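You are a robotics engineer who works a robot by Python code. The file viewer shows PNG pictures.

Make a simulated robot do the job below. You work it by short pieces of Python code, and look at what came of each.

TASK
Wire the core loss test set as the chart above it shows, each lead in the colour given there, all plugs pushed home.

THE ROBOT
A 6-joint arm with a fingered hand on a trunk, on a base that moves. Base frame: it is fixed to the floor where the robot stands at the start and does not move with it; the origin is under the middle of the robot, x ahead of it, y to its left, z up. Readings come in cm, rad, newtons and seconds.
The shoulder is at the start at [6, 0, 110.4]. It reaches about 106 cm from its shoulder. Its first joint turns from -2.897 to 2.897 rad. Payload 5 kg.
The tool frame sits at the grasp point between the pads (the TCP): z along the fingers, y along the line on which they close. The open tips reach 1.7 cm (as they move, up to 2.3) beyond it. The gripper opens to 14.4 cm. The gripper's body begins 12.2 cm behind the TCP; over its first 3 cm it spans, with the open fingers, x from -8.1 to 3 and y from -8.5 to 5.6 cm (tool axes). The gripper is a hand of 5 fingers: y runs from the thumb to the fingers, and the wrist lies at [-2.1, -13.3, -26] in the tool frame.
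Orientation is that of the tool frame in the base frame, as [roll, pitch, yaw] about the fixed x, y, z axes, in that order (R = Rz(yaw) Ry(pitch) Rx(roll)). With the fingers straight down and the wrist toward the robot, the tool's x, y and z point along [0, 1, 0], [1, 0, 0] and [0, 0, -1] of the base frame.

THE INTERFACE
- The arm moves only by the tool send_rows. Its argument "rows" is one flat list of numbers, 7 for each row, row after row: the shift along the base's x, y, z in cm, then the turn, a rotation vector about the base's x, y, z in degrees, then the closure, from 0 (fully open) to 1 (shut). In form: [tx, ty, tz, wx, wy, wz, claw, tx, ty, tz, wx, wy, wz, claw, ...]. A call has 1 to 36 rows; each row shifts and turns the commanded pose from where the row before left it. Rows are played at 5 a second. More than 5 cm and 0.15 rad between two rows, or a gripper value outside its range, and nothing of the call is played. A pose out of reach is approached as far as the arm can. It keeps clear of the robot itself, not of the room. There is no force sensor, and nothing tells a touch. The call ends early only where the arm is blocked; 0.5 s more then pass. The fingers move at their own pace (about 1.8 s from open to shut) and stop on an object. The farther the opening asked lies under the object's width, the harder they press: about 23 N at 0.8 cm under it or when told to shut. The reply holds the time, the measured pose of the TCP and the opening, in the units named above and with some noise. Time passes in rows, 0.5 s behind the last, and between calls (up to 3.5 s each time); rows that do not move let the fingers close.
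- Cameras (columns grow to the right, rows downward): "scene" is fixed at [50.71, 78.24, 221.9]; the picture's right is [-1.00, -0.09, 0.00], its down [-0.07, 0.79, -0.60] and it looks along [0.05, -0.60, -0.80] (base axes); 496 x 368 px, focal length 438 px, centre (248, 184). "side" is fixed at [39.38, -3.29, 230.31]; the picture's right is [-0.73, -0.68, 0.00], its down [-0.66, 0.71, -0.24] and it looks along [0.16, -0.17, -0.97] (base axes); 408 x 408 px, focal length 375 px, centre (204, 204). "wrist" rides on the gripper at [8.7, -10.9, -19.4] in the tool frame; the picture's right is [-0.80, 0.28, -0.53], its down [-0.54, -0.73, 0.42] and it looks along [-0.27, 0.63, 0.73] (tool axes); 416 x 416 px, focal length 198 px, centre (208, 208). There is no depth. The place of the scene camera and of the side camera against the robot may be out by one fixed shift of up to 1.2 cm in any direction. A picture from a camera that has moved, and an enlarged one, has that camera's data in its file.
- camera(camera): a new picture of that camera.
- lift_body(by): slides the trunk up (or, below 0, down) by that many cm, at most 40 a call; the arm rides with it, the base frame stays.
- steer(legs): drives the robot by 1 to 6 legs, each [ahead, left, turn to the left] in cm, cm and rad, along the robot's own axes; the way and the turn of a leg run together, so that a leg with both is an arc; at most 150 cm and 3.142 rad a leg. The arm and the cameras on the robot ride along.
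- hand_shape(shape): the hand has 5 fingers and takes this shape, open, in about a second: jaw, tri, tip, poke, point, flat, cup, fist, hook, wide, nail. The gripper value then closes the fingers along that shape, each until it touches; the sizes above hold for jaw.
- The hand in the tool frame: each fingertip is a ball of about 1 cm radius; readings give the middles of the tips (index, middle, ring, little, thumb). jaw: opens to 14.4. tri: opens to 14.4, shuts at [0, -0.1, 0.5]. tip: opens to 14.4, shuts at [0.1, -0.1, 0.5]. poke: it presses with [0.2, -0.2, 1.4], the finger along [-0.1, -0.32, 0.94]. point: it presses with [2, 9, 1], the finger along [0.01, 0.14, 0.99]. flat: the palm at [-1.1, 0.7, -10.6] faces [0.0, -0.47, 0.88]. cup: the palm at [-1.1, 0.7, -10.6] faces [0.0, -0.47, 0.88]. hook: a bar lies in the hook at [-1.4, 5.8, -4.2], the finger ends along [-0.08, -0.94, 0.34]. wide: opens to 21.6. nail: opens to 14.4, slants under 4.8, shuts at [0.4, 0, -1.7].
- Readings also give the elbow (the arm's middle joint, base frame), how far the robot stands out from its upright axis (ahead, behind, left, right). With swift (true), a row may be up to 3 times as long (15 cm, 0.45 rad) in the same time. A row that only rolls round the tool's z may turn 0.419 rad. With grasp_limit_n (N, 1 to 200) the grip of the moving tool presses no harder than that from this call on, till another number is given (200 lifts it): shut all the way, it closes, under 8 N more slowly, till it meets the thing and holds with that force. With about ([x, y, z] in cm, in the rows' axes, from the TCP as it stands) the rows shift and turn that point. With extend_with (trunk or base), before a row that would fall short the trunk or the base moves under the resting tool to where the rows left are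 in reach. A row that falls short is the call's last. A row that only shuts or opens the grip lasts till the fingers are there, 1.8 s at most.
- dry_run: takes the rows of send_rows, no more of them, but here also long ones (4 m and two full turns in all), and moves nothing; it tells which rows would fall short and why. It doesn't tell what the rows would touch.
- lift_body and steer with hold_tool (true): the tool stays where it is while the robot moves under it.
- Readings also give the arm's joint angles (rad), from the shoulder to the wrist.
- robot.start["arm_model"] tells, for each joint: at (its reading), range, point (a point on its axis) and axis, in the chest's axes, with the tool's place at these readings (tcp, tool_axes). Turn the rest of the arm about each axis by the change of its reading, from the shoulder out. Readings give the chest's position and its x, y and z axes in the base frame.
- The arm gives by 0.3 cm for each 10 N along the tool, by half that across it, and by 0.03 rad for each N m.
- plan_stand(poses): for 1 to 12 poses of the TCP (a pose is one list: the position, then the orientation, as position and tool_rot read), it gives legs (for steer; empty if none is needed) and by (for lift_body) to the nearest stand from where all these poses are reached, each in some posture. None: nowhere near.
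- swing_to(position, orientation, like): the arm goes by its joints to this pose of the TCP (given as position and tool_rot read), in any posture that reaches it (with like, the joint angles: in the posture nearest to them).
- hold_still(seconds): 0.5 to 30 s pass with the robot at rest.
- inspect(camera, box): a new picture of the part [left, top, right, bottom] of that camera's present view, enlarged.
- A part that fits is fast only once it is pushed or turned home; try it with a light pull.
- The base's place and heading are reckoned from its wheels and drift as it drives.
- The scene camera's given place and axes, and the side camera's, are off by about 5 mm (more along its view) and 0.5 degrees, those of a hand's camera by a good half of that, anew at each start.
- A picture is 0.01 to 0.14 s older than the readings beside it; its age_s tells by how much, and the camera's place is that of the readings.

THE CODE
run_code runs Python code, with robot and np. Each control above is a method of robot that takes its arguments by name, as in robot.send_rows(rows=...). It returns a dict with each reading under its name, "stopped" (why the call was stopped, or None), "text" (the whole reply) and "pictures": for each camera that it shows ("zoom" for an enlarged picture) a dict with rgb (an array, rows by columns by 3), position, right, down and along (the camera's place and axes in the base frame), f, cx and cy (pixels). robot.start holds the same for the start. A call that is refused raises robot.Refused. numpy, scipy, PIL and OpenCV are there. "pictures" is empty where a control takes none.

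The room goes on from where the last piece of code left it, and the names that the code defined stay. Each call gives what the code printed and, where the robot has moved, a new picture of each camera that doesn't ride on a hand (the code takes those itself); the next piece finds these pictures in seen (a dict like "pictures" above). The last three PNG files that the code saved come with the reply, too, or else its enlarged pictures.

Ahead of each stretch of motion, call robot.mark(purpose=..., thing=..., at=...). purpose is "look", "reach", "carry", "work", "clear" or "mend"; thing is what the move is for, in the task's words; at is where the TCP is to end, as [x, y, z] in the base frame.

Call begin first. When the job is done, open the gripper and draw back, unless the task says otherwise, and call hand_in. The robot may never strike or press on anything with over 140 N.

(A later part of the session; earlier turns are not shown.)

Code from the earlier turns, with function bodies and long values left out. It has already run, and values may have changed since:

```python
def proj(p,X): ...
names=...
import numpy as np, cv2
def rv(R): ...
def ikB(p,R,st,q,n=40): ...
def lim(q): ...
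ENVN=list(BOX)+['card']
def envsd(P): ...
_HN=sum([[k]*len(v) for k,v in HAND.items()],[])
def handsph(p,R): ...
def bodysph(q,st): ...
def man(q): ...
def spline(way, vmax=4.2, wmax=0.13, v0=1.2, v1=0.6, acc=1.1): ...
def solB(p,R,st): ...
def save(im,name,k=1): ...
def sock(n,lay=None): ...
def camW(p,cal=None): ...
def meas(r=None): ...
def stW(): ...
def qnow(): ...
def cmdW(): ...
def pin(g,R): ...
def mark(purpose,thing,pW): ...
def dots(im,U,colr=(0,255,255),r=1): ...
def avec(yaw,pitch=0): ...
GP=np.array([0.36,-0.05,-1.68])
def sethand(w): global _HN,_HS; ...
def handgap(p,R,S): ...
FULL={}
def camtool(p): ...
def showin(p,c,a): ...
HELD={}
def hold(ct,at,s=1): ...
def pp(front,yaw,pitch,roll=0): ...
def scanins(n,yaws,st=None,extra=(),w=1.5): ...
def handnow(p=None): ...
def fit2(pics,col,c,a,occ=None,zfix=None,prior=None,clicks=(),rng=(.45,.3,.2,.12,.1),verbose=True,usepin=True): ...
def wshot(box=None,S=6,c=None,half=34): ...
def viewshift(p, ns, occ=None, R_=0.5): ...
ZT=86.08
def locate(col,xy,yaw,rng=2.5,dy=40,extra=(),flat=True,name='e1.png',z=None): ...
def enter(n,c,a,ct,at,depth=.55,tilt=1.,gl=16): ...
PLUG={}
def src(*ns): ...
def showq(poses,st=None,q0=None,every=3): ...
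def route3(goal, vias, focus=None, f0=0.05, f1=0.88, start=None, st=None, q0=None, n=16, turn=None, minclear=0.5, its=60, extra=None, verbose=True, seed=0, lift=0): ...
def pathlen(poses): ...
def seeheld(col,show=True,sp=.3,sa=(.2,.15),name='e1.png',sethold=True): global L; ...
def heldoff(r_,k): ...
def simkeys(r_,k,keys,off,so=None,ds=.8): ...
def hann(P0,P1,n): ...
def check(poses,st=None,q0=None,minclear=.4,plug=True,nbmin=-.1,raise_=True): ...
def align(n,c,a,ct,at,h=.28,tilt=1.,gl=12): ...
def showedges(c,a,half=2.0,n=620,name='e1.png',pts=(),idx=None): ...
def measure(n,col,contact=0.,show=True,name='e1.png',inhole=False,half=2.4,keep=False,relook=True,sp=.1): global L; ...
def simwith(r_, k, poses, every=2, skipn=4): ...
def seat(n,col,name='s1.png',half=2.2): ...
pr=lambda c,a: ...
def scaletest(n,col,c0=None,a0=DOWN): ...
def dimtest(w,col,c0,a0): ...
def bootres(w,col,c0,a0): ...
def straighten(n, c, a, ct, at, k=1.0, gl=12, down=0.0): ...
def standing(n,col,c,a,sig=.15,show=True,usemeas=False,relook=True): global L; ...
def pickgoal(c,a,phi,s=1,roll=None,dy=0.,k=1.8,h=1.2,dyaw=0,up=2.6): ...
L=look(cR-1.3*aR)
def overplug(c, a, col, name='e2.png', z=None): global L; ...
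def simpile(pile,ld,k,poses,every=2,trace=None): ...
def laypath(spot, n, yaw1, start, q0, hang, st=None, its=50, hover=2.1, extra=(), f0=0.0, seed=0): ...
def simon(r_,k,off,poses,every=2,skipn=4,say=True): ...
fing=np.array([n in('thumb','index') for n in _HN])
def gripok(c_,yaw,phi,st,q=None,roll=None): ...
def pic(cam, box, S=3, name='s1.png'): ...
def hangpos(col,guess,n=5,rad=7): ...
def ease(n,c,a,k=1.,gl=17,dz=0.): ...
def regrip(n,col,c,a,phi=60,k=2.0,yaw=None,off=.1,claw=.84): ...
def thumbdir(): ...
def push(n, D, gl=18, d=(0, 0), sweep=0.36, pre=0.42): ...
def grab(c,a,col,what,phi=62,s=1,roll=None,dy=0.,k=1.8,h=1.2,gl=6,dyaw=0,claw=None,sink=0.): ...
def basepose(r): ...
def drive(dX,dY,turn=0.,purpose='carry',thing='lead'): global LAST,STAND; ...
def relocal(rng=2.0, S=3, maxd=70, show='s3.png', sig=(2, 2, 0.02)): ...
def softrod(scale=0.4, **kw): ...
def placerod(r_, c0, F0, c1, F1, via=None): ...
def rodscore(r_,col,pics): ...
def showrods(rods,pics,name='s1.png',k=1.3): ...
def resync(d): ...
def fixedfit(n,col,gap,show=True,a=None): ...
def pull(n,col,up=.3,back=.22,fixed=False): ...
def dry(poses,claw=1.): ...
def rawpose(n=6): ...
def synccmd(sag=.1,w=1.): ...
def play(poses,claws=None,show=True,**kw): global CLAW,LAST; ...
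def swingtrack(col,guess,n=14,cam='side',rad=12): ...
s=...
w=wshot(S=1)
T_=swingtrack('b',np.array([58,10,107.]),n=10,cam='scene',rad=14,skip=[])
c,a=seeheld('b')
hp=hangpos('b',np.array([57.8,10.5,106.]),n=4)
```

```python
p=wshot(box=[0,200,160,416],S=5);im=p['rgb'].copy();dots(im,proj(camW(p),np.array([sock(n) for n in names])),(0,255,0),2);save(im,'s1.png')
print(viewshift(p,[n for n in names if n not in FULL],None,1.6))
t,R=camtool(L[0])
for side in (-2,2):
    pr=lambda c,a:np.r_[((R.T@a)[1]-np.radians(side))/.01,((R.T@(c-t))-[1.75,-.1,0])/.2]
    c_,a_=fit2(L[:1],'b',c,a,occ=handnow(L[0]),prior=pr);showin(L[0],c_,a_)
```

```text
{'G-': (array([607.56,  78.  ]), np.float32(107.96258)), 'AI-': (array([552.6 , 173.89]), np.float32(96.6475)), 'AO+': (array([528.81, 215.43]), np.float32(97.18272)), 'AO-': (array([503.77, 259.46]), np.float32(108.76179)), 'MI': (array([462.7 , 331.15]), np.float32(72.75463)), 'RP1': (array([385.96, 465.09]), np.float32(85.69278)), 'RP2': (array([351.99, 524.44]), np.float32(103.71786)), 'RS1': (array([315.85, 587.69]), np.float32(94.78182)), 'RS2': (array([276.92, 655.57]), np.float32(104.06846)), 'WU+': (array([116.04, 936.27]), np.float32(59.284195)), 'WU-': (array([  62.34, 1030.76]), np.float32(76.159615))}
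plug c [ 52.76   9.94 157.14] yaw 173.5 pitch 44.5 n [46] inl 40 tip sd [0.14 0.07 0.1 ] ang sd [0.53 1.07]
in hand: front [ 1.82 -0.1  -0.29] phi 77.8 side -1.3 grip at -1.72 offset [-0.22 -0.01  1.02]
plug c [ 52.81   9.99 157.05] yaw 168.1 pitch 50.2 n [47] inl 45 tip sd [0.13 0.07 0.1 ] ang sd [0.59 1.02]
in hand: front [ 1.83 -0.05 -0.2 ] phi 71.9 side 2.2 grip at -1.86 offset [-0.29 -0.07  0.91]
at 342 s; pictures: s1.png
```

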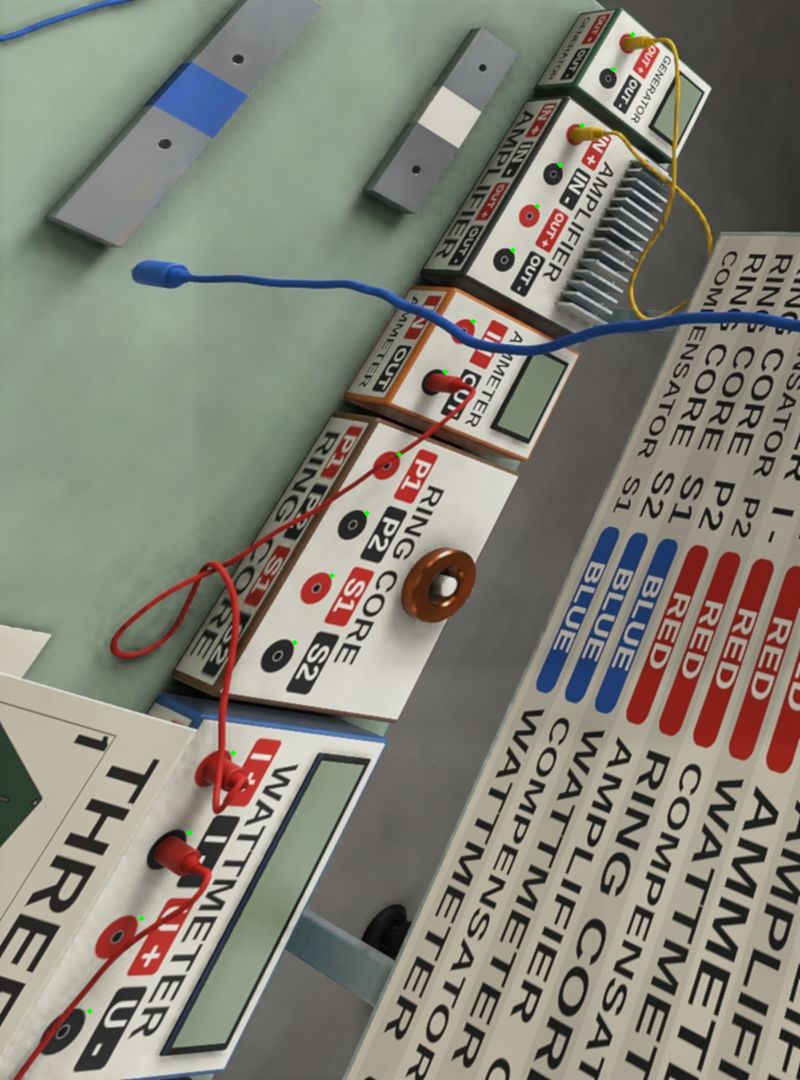

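```python
s=open('lib40.py').read();s=s[s.index('def relocal'):].replace("oc=handnow(p);","oc=handnow(p)[:len(_HS)-6] if occ else None;").replace("sig=(2,2,.02)):","sig=(2,2,.02),occ=True):")
open('lib46.py','w').write(s);exec(s)
relocal(rng=1.6,S=4,maxd=85,sig=(1.5,1.5,.015),occ=False,show=None)
f_=np.radians(74);hold(np.array([1.82,-.08,-.22]),np.array([np.sin(f_),0,np.cos(f_)]),1)
lib='''
def laypath(spot,n,yaw1,start,q0,hang,st=None,its=50,hover=2.1,f0=.0,seed=0,vias=None,minclear=1.2,lean=0,f1=.85):
    st=st or stW();so=sock(n);s0=np.array(spot,float)-np.array(hang[:2]);zt=ZT+1.4-hang[2];R0=start[1]
    W0=(np.r_[s0,zt+2.]-R0@HELD['ct'],R0);PA=hann(start,W0,14) if np.linalg.norm(W0[0]-start[0])>6 else hann(start,W0,7)
    if vias is None:vias=[np.r_[s0+(so[:2]-s0)*[fx,f],z] for f,fx,z in ((.10,.14,zt-3),(.35,.58,zt-12),(.68,.95,zt-24),(.96,1.,so[2]+9))]
    q1=ikB(*W0,st,q0)[0];sethand(.9);way=route3(pp(so+[0,0,hover],yaw1,90-lean),vias,focus=HELD['ct'],start=W0,st=st,q0=q1,f0=f0,f1=f1,its=its,minclear=minclear,seed=seed)
    return PA+spline([W0]+way,vmax=2.6,v0=.6)
'''
open('lib47.py','w').write(lib);exec(lib)
scanins('WU-',[76,79,82,85],w=1.)
hp=np.array([58.07,10.18,104.7]);cN=cmdW()[0]+cmdW()[1]@HELD['ct'];hs_=hp-cN;print(hs_);hs_=np.array([4.6,.1,-52.])
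OPT=[]
for seed in (1,2):
    P_=laypath((69,12.5),'WU-',80,cmdW(),qnow(),hs_,its=110,seed=seed,f0=.1,minclear=1.8,hover=2.3);i=check(P_,raise_=False);OPT.append(P_)
showq(OPT[0][13:])
```

```text
too few sockets []
76 lim 1.06 man 11 clear 1.1 cam-inst arm 4.3 nb -0.7 thumb
79 lim 1.05 man 11 clear 1.6 palm-inst arm 4.0 nb -0.8 palm
82 lim 1.00 man 11 clear 1.6 palm-inst arm 2.9 nb -0.9 palm
85 lim 0.94 man 11 clear 1.6 palm-inst arm 1.8 nb -1.0 palm
[  5.45   0.29 -52.38]
turn -93 [ 21. -38.  11.   0.  -2.   1.  -1.  -7.   8.] cost 35.6 n 27 lim 0.28 man 9.8 jump 0.21 clear (np.float64(2.8), 'cam', 'inst', 26) q [ 0.33  0.92  1.56  1.61 -1.25 -1.7 ]
n 43 lim 0.28 man 7.2 jump 0.21 clear 2.8 cam-inst@42 seated 1.3 plug 0.9
turn -93 [  6. -48.  -4. -11.  -5.  -8.  -6.  -9.   6.] cost 38.0 n 29 lim 0.28 man 10.0 jump 0.23 clear (np.float64(2.8), 'cam', 'inst', 28) q [ 0.33  0.92  1.56  1.61 -1.25 -1.7 ]
n 45 lim 0.28 man 7.2 jump 0.22 clear 2.8 cam-inst@44 seated 1.3 plug 0.9
0 [ 64.8  12.3 143.5] [173.  -1.  32.] [ 0.42 -0.16  1.51 -1.97 -1.57  1.8 ] man 10.3 30.6 index-chart
3 [ 67.1   9.2 139. ] [173.  -2.  33.] [ 0.5  -0.12  1.59 -1.93 -1.51  1.64] man 10.7 27.2 curl-chart
6 [ 70.9   4.3 134.2] [170. -15.  41.] [ 0.68 -0.09  1.81 -1.6  -1.38  1.21] man 11.6 21.0 thumb-card
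9 [ 74.6  -0.6 129.6] [164. -31.  52.] [ 0.79 -0.01  2.05 -1.1  -1.32  0.72] man 12.0 14.7 thumb-card
12 [ 77.6  -5.4 124.6] [151. -39.  62.] [ 0.74  0.07  2.24 -0.54 -1.26  0.2 ] man 11.0 9.6 thumb-card
15 [ 80.2  -9.1 120.3] [133. -33.  67.] [ 0.57  0.15  2.28  0.03 -1.12 -0.4 ] man 9.8 5.9 thumb-card
18 [ 81.5 -12.1 116.3] [115. -23.  70.] [ 0.39  0.26  2.19  0.66 -1.06 -0.99] man 10.1 3.9 thumb-card
21 [ 82.5 -15.6 111.8] [ 97. -12.  72.] [ 0.29  0.46  1.96  1.25 -1.11 -1.5 ] man 10.5 4.1 wrist-card
24 [ 83.4 -19.7 105.7] [81. -1. 74.] [ 0.29  0.72  1.64  1.67 -1.23 -1.83] man 10.8 4.7 index-chart
27 [ 83.5 -21.9  98.7] [80.  0. 74.] [ 0.32  0.87  1.57  1.63 -1.24 -1.74] man 10.7 3.7 cam-inst
29 [ 83.5 -22.3  96.2] [80.  0. 74.] [ 0.33  0.92  1.56  1.61 -1.25 -1.7 ] man 10.7 2.8 cam-inst
at 342 s; pictures: 1443_zoom.png, 1444_zoom.png, 1445_zoom.png
```

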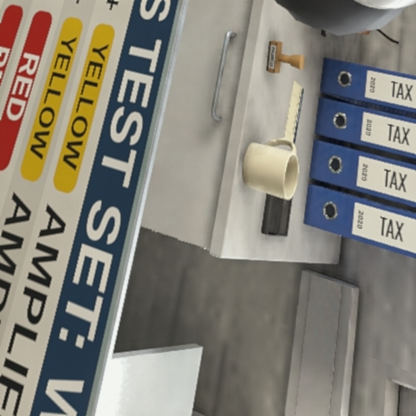

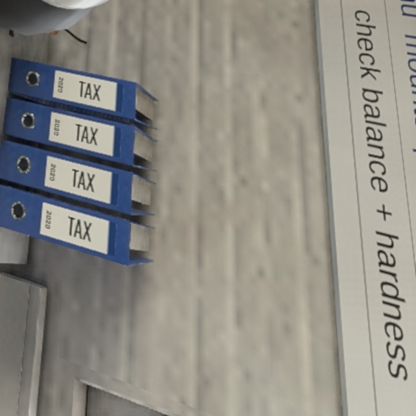

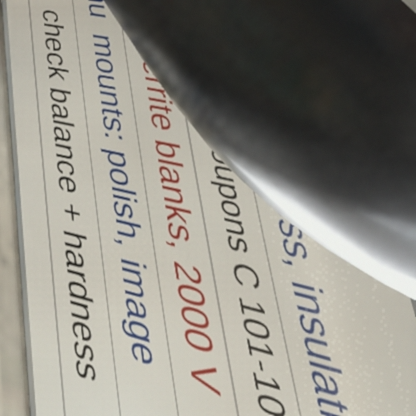

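```python
s=open('lib46.py').read().replace("p=wshot(S=S);","p=wshot(box=box,S=S);").replace("occ=True):","occ=True,box=None):")
open('lib46.py','w').write(s);exec(s)
relocal(rng=1.6,S=5,maxd=130,sig=(1.5,1.5,.015),occ=False,box=[0,200,160,416])
c,a=seeheld('b',sethold=False,sp=.1,sa=(.08,.03))
```

```text
['G-', 'AI-', 'AO+', 'AO-', 'MI', 'RP1', 'RP2', 'RS1', 'RS2', 'WU+', 'WU-'] [1.  1.  0.9 0.8 0.7 0.4 0.3 0.2 0.3 1.2 1.8] stand [ 0.54 -0.06  0.01] [ 10.18   4.57   0.28 116.75]
['G-', 'AI-', 'AO+', 'AO-', 'MI', 'RP1', 'RP2', 'RS1', 'RS2', 'WU+', 'WU-'] [1.1 0.9 0.9 0.7 0.7 0.3 0.2 0.2 0.4 1.1 1.6] stand [ 0.54 -0.05  0.01] [ 10.18   4.58   0.28 116.75]
plug c [ 53.16  10.61 156.93] yaw 169.1 pitch 49.5 n [44, 0, 7] inl 50 tip sd [0.07 0.15 0.13] ang sd [0.98 1.55]
in hand: front [ 1.82 -0.04 -0.19] phi 72.7 side 1.9 grip at -1.84 offset [-0.29 -0.05  0.95]
at 342 s; pictures: s3.png, e1.png
```

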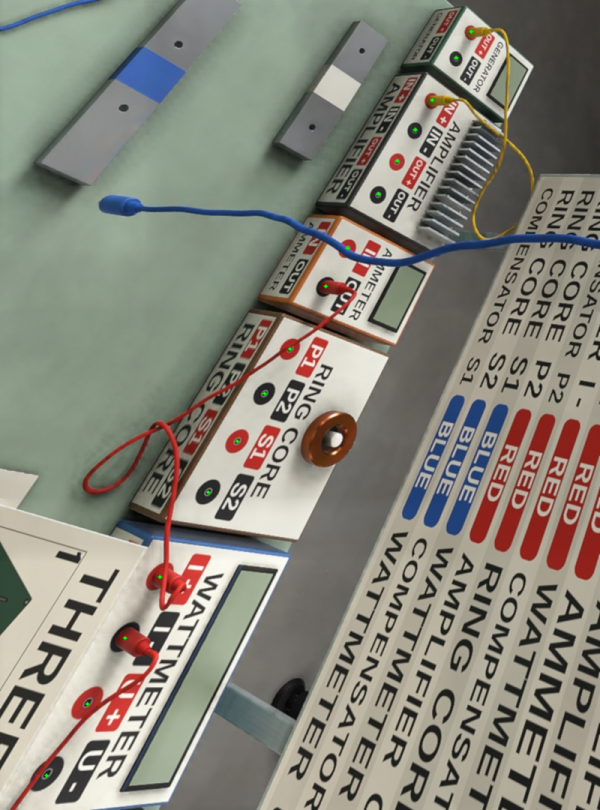

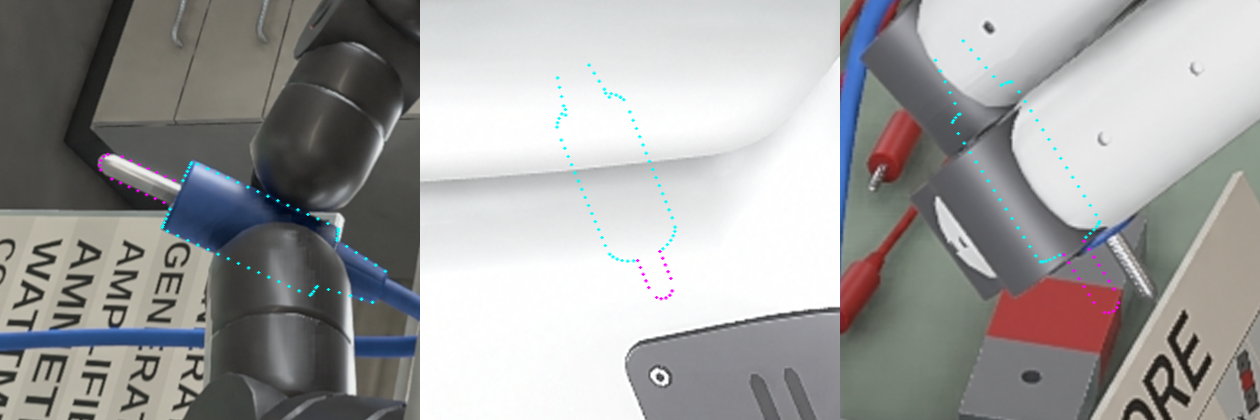

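```python
P_=OPT[0];zs=[(p+R@GP)[2] for p,R in P_];k=int(np.argmax(np.array(zs)<110));print(k,len(P_))
PA=hann(cmdW(),P_[13],14);PB=spline([P_[13]]+P_[15:k:2]+[P_[k]],vmax=2.6,v0=.6);sethand(.9);check(PA+PB);r=dry(PA+PB)
ERR=[]
def noteerr():
    p,R=meas();pc,Rc=cmdW();ERR.append(np.r_[p-pc,rv(R@Rc.T)])
mark('carry','blue lead to WATTMETER U -',P_[-1][0]);play(PA+PB,1.0,grasp_limit_n=10);noteerr()
relocal(rng=1.2,S=3,maxd=70,sig=(1,1,.006))
c,a=seeheld('b',sp=.15,sa=(.1,.05))
s2=pic('side',[105,130,235,260],name='s2.png')
```

```text
35 43
n 38 lim 0.27 man 7.2 jump 0.20 clear 3.8 thumb-card@32 seated 13.1 plug 12.3
every row is in reach
fingertips at the last pose, as now bent (base frame): [[74.9, -39.9, 109.9], [74.6, -34.0, 113.2], [74.2, -33.5, 115.7], [73.8, -33.3, 117.5], [72.4, -39.1, 109.8]]
t 351.1 pinch [ 82.87 -16.68 109.94] err [-0.02  0.28 -0.04] [ 0.07  0.25 -0.34] w 0.32 tips [0.5, 1.1, -1.57] [0.29, -1.56, -1.68] q [ 0.29  0.54  1.85  1.43 -1.16 -1.64] z 116.85
['WU+', 'WU-', 'CP2', 'CS1', 'CS2'] [2.2 0.2 2.  2.6 2.9] stand [ 0.16 -0.13 -0.  ] [ 10.49   4.3    0.27 116.85]
['WU+', 'WU-', 'CP2', 'CS1', 'CS2'] [1.7 0.2 2.2 2.7 3. ] stand [ 0.18 -0.   -0.01] [ 10.52   4.42   0.27 116.85]
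plug c [ 83.   -17.97 108.18] yaw -14.6 pitch 83.0 n [59, 25, 6] inl 85 tip sd [0.05 0.08 0.06] ang sd [1.18 0.68]
in hand: front [ 1.9  -0.2  -0.37] phi 71.1 side -0.7 grip at -1.88 offset [-0.24 -0.13  0.7 ]
at 359 s; pictures: scene, side, s3.png, e1.png, s2.png
```

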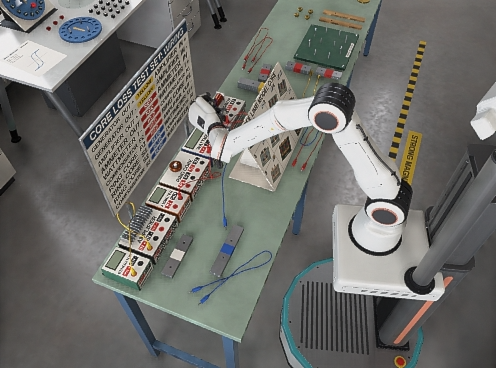

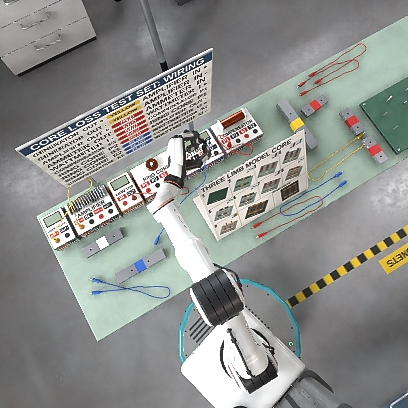

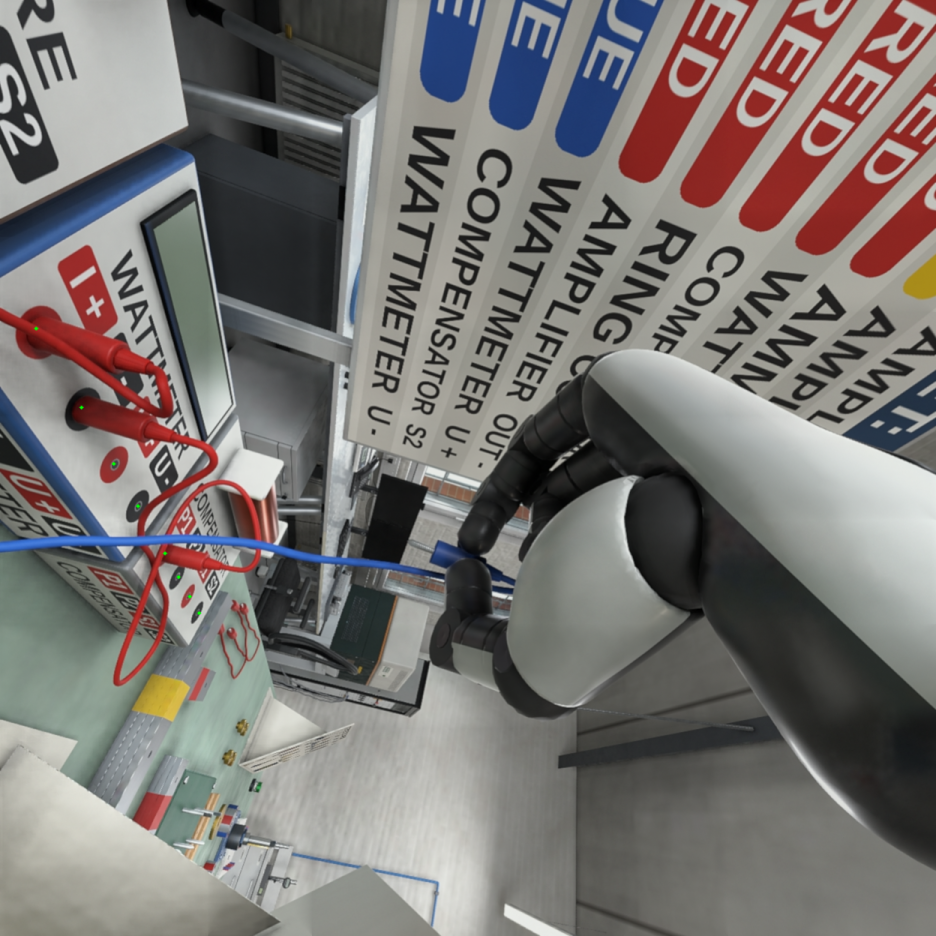

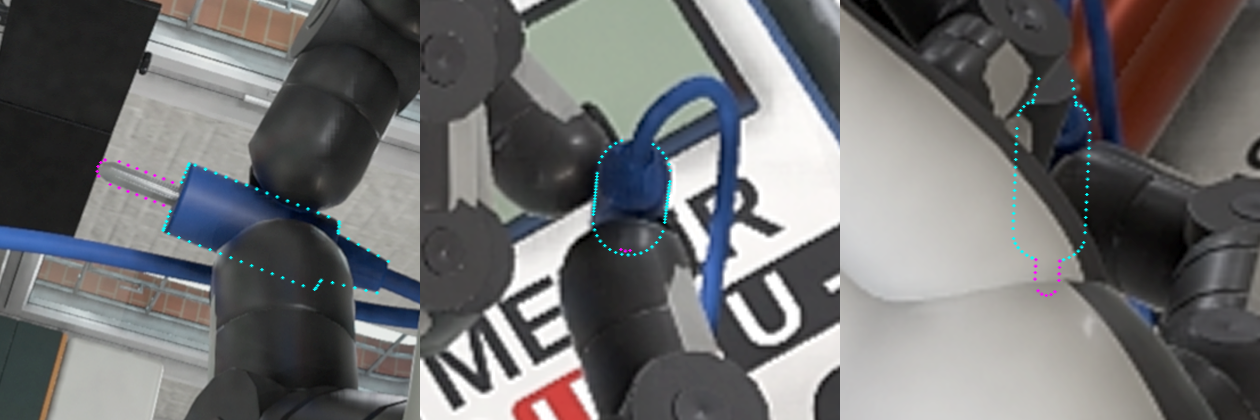

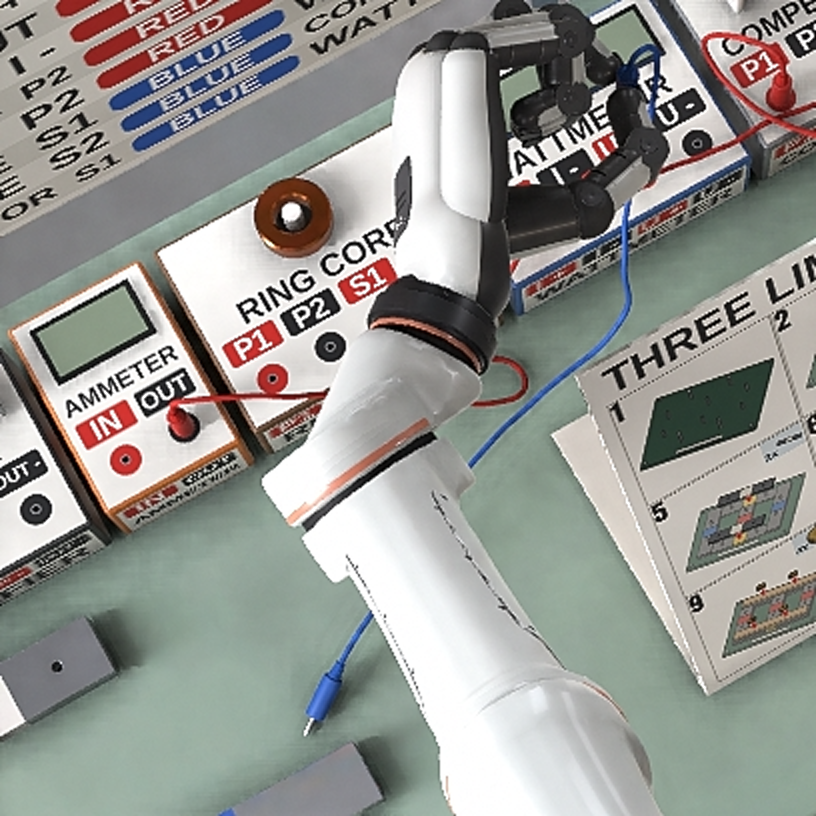

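```python
c2,a2=locate('b',np.array([66.,14.]),130,rng=2.5,name='s1.png')
def gripopts(c2,a2,st=None,phis=(56,62,68,74),dyaws=(0,-8,8),rolls=(-2.5,-8,4),obst=None,top=4):
    st=st or stW();o=[];q=None
    for phi in phis:
        for dyaw in dyaws:
            for roll in rolls:
                sethand(2.2);_,g,R=pickgoal(c2,a2,phi,1,roll,k=1.85,h=1.22+.04*abs(roll+2.5),dyaw=dyaw);P=pin(g,R);Hs=handsph(*P);D=envsd(Hs[:,:3])-Hs[:,3:4];D[fing,0]=9;i,j=np.unravel_index(D.argmin(),D.shape);h=D[i,j];nm=_HN[i]+'-'+ENVN[j]
                if obst is not None:
                    gg=handgap(*P,obst);kk=min(gg,key=gg.get)
                    if gg[kk]+.3<h:h=gg[kk]+.3;nm=kk+'-plug'
                ok=False
                if q is not None:q2,ok=ikB(*P,st,q,15)
                if not ok or q2[4]>0 or lim(q2)<0:q2=solB(*P,st)
                if q2 is None or lim(q2)<.08:continue
                q=q2;S,N,_,_=bodysph(q,st);D=envsd(S[:,:3])-S[:,3:4];i,j=np.unravel_index(D.argmin(),D.shape)
                if D[i,j]-.4<h:h=D[i,j]-.4;nm=N[i]+'-'+ENVN[j]
                o.append((min(h,1.)-.02*abs(dyaw)-.03*abs(roll+2.5)-.012*abs(phi-58),phi,dyaw,roll,round(float(h),1),nm,round(lim(q),2),round(man(q),1)))
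    o.sort(key=lambda x:-x[0])
    for x in o[:top]:print(x[1:])
    return o
sethand(2.2);fing=np.array([n in('thumb','index') for n in _HN]);o=gripopts(c2,a2)
d=np.array([.45,-.89,0]);print('dragged 3 cm');o=gripopts(c2+3*d,avec(118))
```

```text
plug c [64.9  14.87 86.79] yaw 121.9 pitch 1.2 n [51, 67] inl 112 tip sd [0.02 0.02 0.03] ang sd [0.33 0.54]
(68, 0, -2.5, 1.1, 'fore-card', np.float64(0.48), np.float64(8.6))
(74, 0, -2.5, 1.1, 'thumb-bl', np.float64(0.42), np.float64(7.4))
(68, 0, -8, 1.0, 'wrist-card', np.float64(0.44), np.float64(9.2))
(74, 8, -2.5, 1.3, 'fore-card', np.float64(0.49), np.float64(8.4))
dragged 3 cm
(74, 0, -2.5, 1.4, 'wrist-card', np.float64(0.44), np.float64(7.3))
(68, -8, -2.5, 1.1, 'wrist-card', np.float64(0.42), np.float64(7.6))
(74, -8, -2.5, 2.4, 'curl-table', np.float64(0.37), np.float64(6.5))
(74, 0, -8, 1.5, 'wrist-card', np.float64(0.4), np.float64(8.1))
at 359 s; pictures: s1.png
```

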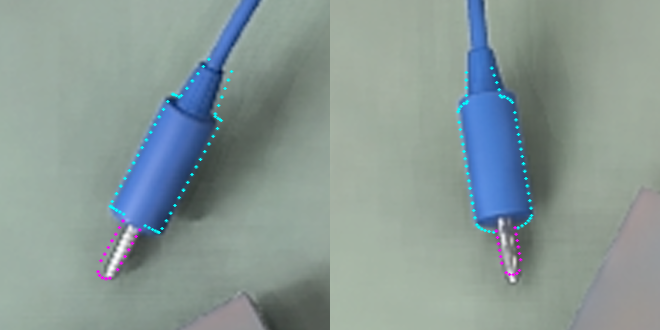

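```python
sethand(.9);gl_=pp(sock('WU-')+[0,0,2.0],79,90);PB=spline([cmdW(),pp(sock('WU-')+[0.2,1.2,9],82,90),(gl_[0]+[0,0,2.5],gl_[1]),gl_],vmax=2.2,v0=.8,v1=.4);check(PB)
play(PB,1.0,grasp_limit_n=10);noteerr()
c,a,ct,at=measure('WU-','b',sp=.15)
s2=pic('side',[160,120,240,200],name='s2.png')
```

```text
n 9 lim 0.74 man 10.4 jump 0.06 clear 2.5 cam-inst@8 seated 1.7 plug 0.6
t 361.6 pinch [ 83.61 -22.37  95.93] err [ 0.02  0.18 -0.08] [0.15 0.47 0.23] w 0.24 tips [0.53, 1.08, -1.46] [0.36, -1.49, -1.84] q [ 0.34  0.89  1.58  1.62 -1.21 -1.69] z 116.85
sockets 2 / 2 dvW [-0.15 -0.05 -0.11] [ 0.08  0.02 -0.09] med 0.9
n [52, 18, 24] inl 84 dw [-0.    0.08 -0.15] | in hand [ 1.95 -0.35 -0.56] phi 70.9 side -1.9 moved tip [ 0.05 -0.17 -0.18] | tip-sock [-0.32  0.24  0.32] sd [0.03 0.07] gap 1.72 lean [ 1.2  -0.14]
at 362 s; pictures: scene, side, e1.png, s2.png
```

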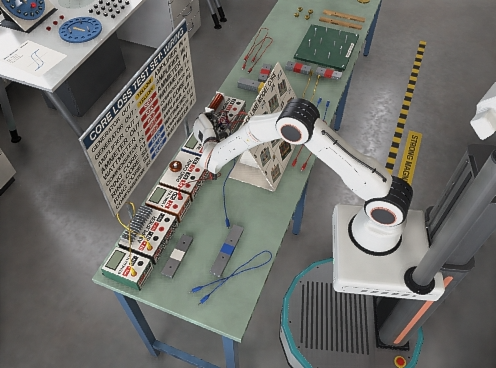

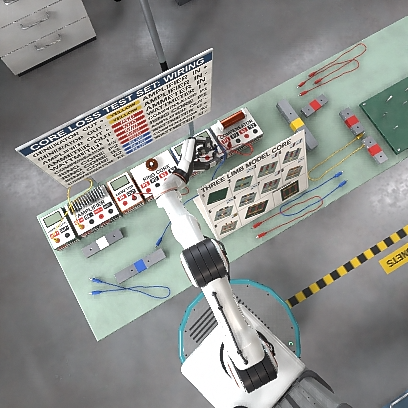

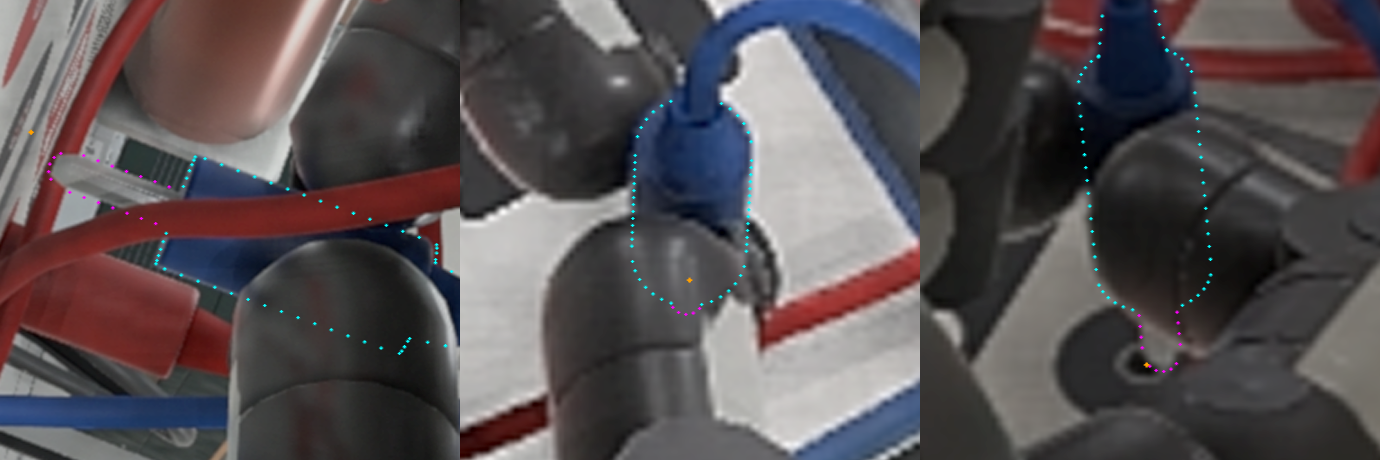

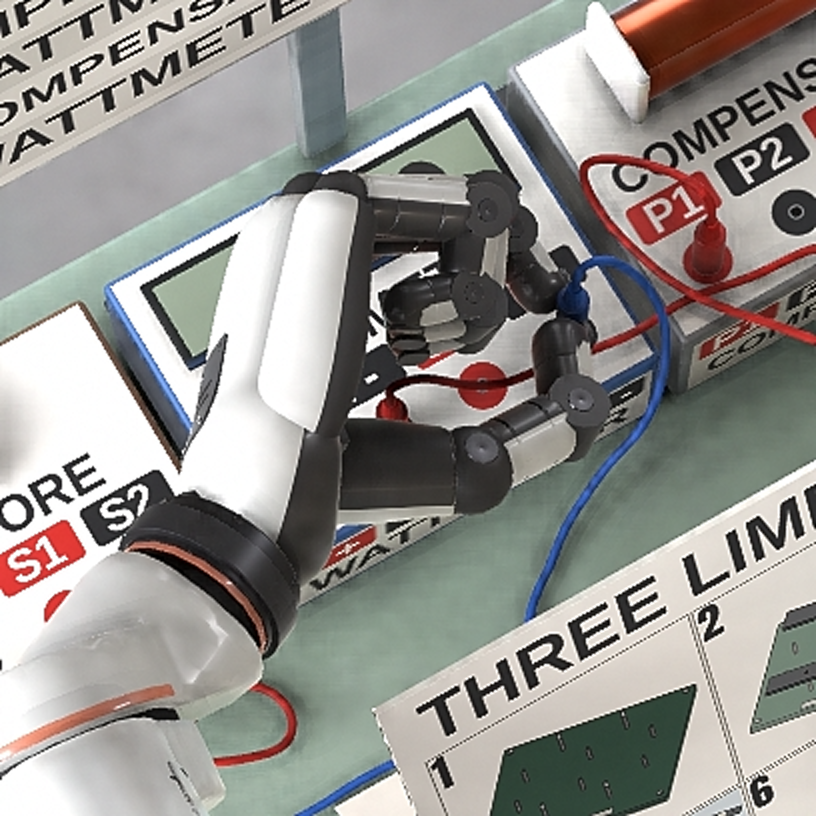

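```python
align('WU-',c,a,ct,at,h=.22);noteerr()
c,a,ct,at=measure('WU-','b',sp=.15)
```

```text
n 2 lim 0.99 man 10.6 jump 0.02 clear 2.1 cam-inst@1 seated 1.5 plug 9.0
t 362.5 pinch [ 83.86 -22.65  95.83] err [ 0.02  0.14 -0.08] [0.21 0.14 0.09] w 0.2 tips [0.46, 0.96, -1.61] [0.36, -1.55, -1.64] q [ 0.35  0.9   1.57  1.6  -1.22 -1.66] z 116.85
sockets 2 / 2 dvW [-0.03  0.02 -0.08] [ 0.08  0.01 -0.12] med 1.6
n [41, 17, 28] inl 80 dw [-0.01  0.02 -0.14] | in hand [ 1.98 -0.36 -0.5 ] phi 69.5 side -1.4 moved tip [ 0.02 -0.    0.09] | tip-sock [ 0.09 -0.07  0.21] sd [0.05 0.13] gap 1.61 lean [-0.24  1.42]
at 362 s; pictures: scene, side, e1.png
```

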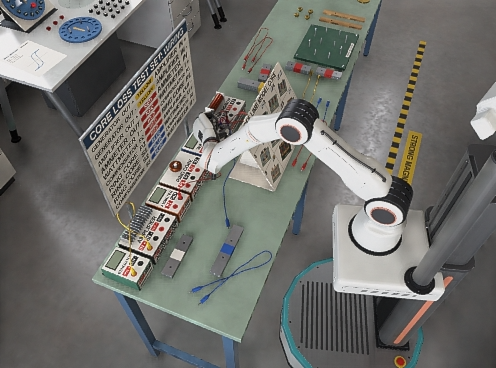

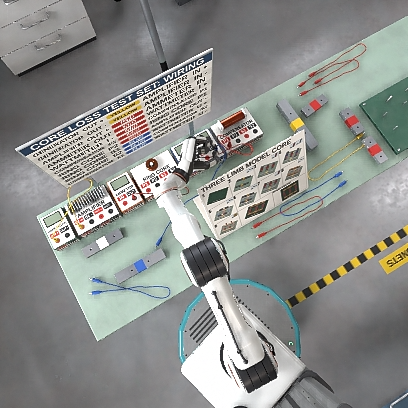

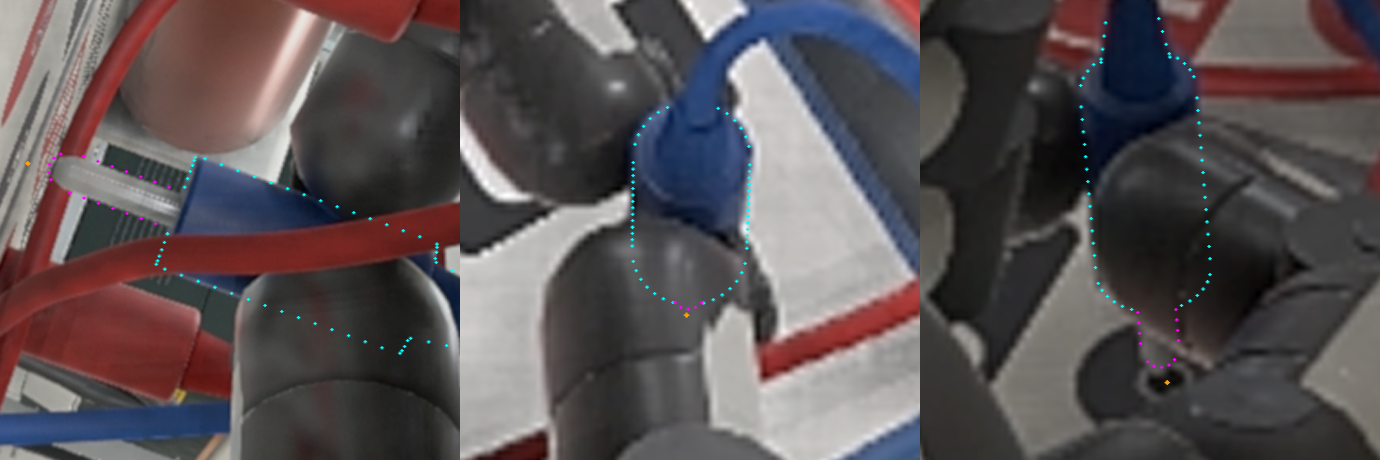

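```python
c=c+np.array([-.02,.03,0])
enter('WU-',c,a,ct,at,gl=12,depth=.5,tilt=.5)
c,a,ct,at=measure('WU-','b',sp=.15)
```

```text
home clearance (np.float64(2.0), 'cam', 'inst', 4) lim 0.99
t 363.5 pinch [ 83.82 -22.71  95.2 ] err [ 0.05  0.08 -0.01] [0.07 0.16 0.26] w 0.16 tips [0.46, 0.96, -1.61] [0.36, -1.55, -1.64] q [ 0.35  0.91  1.57  1.6  -1.2  -1.66] z 116.85
sockets 1 / 1 dvW [-0.05 -0.02  0.02] [-0.02  0.   -0.06] med 0.2
n [45, 23, 24] inl 80 dw [-0.02  0.18 -0.18] | in hand [ 1.9  -0.39 -0.58] phi 74.2 side -3.2 moved tip [-0.05 -0.08 -0.19] | tip-sock [-0.04  0.27 -0.3 ] sd [0.04 0.11] gap 1.10 lean [ 0.77 -4.08]
at 364 s; pictures: scene, side, e1.png
```

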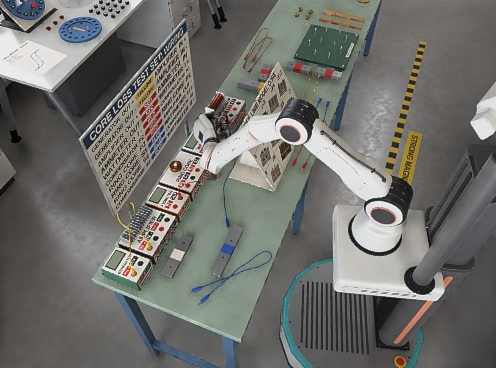

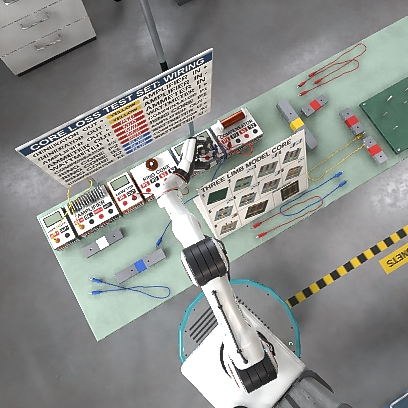

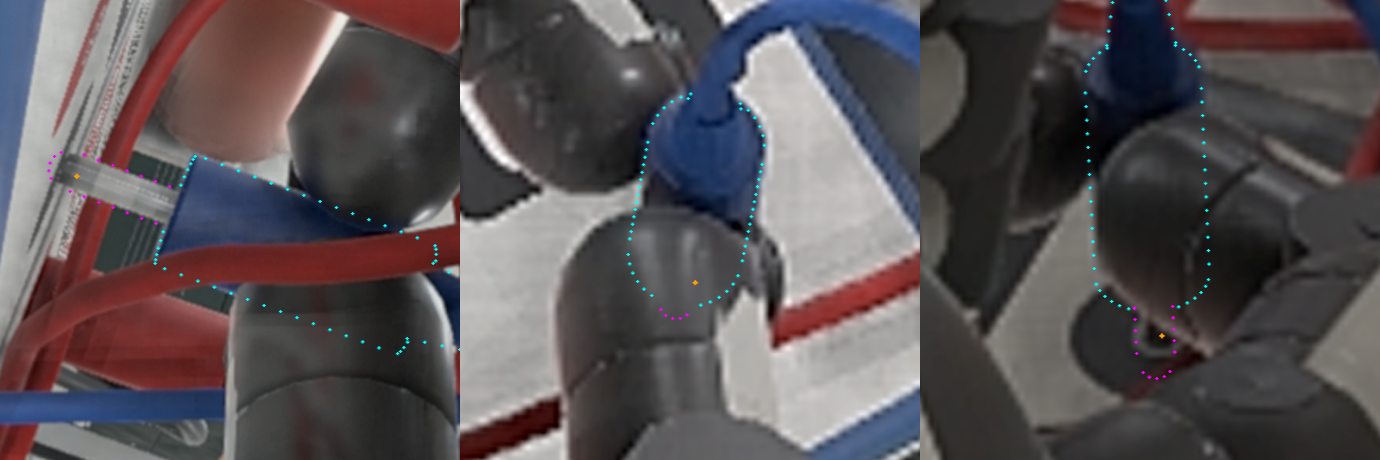

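```python
import inspect as _i
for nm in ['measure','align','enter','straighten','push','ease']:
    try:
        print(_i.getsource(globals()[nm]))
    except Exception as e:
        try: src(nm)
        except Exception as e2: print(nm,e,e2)
```

```text
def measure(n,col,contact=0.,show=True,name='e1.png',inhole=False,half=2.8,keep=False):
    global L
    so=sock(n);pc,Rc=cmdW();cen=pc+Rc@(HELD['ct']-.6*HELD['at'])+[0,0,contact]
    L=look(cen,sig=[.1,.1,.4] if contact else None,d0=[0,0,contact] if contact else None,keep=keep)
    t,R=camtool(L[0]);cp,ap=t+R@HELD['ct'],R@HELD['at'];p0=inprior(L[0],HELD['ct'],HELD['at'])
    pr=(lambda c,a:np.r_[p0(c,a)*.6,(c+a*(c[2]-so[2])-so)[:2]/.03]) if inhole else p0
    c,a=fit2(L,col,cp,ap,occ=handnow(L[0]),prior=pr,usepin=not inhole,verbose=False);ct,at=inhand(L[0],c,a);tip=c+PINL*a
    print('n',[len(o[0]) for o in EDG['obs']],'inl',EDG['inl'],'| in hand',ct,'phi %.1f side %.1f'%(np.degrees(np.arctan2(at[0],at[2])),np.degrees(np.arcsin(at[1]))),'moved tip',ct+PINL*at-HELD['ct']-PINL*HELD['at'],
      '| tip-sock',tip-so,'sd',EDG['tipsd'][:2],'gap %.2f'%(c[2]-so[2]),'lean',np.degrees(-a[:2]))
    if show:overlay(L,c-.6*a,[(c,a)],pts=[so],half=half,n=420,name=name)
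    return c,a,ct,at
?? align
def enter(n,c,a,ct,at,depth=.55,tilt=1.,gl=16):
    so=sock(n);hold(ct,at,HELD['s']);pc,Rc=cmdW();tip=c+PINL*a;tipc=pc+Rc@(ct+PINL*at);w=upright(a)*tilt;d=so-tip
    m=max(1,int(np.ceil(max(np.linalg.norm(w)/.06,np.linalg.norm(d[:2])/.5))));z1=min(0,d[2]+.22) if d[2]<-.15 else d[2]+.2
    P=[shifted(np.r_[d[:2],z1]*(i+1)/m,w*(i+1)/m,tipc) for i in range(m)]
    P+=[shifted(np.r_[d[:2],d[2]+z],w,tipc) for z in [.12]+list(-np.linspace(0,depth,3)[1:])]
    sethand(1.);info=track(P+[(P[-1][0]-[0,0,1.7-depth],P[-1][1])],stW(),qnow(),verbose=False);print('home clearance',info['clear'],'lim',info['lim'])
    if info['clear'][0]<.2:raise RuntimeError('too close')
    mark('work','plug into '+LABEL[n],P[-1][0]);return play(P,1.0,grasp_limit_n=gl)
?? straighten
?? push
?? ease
at 364 s; pictures: none, as the robot has not moved
```

```python
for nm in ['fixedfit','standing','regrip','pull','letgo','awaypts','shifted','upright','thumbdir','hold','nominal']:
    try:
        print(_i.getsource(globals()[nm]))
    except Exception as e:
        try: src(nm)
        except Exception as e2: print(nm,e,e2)
```

```text
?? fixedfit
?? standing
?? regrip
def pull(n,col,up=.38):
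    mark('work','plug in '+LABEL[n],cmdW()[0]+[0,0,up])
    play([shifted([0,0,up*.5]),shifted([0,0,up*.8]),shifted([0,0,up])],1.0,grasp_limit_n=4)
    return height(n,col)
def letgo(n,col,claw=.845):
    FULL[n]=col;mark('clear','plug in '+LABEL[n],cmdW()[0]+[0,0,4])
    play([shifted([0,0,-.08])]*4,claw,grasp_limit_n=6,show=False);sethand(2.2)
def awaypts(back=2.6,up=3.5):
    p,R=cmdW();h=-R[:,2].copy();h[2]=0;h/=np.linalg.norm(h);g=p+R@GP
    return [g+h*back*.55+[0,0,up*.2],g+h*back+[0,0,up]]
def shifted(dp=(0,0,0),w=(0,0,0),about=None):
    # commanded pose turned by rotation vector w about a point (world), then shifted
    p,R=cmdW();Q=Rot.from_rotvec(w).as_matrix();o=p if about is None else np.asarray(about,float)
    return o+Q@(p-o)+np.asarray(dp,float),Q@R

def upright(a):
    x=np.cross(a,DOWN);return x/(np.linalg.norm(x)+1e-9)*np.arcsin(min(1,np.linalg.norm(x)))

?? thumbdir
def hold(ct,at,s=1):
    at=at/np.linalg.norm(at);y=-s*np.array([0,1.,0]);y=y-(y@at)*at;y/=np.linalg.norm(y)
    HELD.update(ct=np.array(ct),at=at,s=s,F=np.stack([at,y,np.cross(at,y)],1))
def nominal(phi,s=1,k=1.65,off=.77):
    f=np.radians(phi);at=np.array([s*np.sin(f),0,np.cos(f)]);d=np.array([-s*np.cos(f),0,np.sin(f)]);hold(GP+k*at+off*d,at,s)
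at 364 s; pictures: none, as the robot has not moved
```

```python
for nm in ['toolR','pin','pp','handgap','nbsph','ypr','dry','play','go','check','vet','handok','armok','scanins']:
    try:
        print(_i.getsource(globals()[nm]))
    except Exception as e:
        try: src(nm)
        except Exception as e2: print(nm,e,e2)
```

```text
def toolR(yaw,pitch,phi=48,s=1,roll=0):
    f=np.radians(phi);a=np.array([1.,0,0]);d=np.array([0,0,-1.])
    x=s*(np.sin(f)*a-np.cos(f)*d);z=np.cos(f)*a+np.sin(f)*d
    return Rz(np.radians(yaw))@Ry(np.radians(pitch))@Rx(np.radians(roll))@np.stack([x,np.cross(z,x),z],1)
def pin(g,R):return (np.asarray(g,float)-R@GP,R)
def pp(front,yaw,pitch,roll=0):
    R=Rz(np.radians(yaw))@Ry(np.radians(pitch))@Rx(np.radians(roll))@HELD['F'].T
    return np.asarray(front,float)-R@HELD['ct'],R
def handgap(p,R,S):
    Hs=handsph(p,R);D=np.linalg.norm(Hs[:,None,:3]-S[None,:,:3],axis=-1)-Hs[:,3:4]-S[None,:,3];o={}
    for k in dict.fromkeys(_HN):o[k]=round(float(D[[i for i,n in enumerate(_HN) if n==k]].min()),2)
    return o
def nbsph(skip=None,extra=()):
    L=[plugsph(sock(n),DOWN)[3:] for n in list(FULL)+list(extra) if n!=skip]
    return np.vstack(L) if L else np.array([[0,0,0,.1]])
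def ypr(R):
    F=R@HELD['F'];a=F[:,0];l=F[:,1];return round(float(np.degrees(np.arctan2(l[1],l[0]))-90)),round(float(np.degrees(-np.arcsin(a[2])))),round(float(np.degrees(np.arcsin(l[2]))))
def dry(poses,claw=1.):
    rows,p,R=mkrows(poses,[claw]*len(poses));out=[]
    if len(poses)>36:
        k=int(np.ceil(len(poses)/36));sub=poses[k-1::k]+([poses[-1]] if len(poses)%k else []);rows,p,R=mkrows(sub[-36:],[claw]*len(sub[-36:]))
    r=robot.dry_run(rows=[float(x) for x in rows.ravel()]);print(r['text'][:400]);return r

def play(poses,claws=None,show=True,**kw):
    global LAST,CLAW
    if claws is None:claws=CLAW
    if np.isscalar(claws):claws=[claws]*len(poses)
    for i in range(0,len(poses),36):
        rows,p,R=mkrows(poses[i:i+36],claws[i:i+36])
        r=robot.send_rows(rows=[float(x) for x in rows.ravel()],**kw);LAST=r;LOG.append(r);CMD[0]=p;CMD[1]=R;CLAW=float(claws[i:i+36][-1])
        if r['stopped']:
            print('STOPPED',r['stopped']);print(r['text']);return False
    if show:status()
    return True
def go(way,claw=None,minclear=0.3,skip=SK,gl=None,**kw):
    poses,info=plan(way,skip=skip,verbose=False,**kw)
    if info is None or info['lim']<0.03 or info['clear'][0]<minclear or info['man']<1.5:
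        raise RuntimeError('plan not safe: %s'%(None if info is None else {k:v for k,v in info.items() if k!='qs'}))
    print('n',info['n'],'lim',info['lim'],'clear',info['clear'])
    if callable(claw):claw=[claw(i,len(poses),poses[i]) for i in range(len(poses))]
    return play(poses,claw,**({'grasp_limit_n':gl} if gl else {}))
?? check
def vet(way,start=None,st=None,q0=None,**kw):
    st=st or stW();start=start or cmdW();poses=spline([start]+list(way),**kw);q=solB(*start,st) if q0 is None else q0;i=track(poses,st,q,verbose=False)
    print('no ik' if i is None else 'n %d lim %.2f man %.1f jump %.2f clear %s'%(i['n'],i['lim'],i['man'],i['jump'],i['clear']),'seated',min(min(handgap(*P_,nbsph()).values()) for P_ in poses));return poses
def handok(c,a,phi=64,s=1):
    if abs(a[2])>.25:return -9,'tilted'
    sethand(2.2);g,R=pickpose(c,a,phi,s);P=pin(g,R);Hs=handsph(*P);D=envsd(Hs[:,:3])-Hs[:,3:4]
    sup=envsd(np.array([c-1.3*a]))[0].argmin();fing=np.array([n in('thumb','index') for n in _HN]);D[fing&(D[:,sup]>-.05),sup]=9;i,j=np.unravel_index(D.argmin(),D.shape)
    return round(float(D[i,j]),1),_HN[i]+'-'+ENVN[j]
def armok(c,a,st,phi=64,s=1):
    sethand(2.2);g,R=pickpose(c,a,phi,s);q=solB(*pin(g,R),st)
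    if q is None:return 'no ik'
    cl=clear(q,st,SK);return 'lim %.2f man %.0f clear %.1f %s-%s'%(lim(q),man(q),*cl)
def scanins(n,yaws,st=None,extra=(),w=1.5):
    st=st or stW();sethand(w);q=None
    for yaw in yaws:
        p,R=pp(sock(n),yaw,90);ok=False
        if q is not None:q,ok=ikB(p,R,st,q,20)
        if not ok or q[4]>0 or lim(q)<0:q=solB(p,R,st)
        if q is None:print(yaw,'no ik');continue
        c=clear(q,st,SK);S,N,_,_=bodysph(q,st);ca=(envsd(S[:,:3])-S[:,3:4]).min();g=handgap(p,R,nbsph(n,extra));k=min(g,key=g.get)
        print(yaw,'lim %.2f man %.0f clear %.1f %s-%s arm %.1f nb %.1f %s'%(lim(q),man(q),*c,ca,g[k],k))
at 364 s; pictures: none, as the robot has not moved
```

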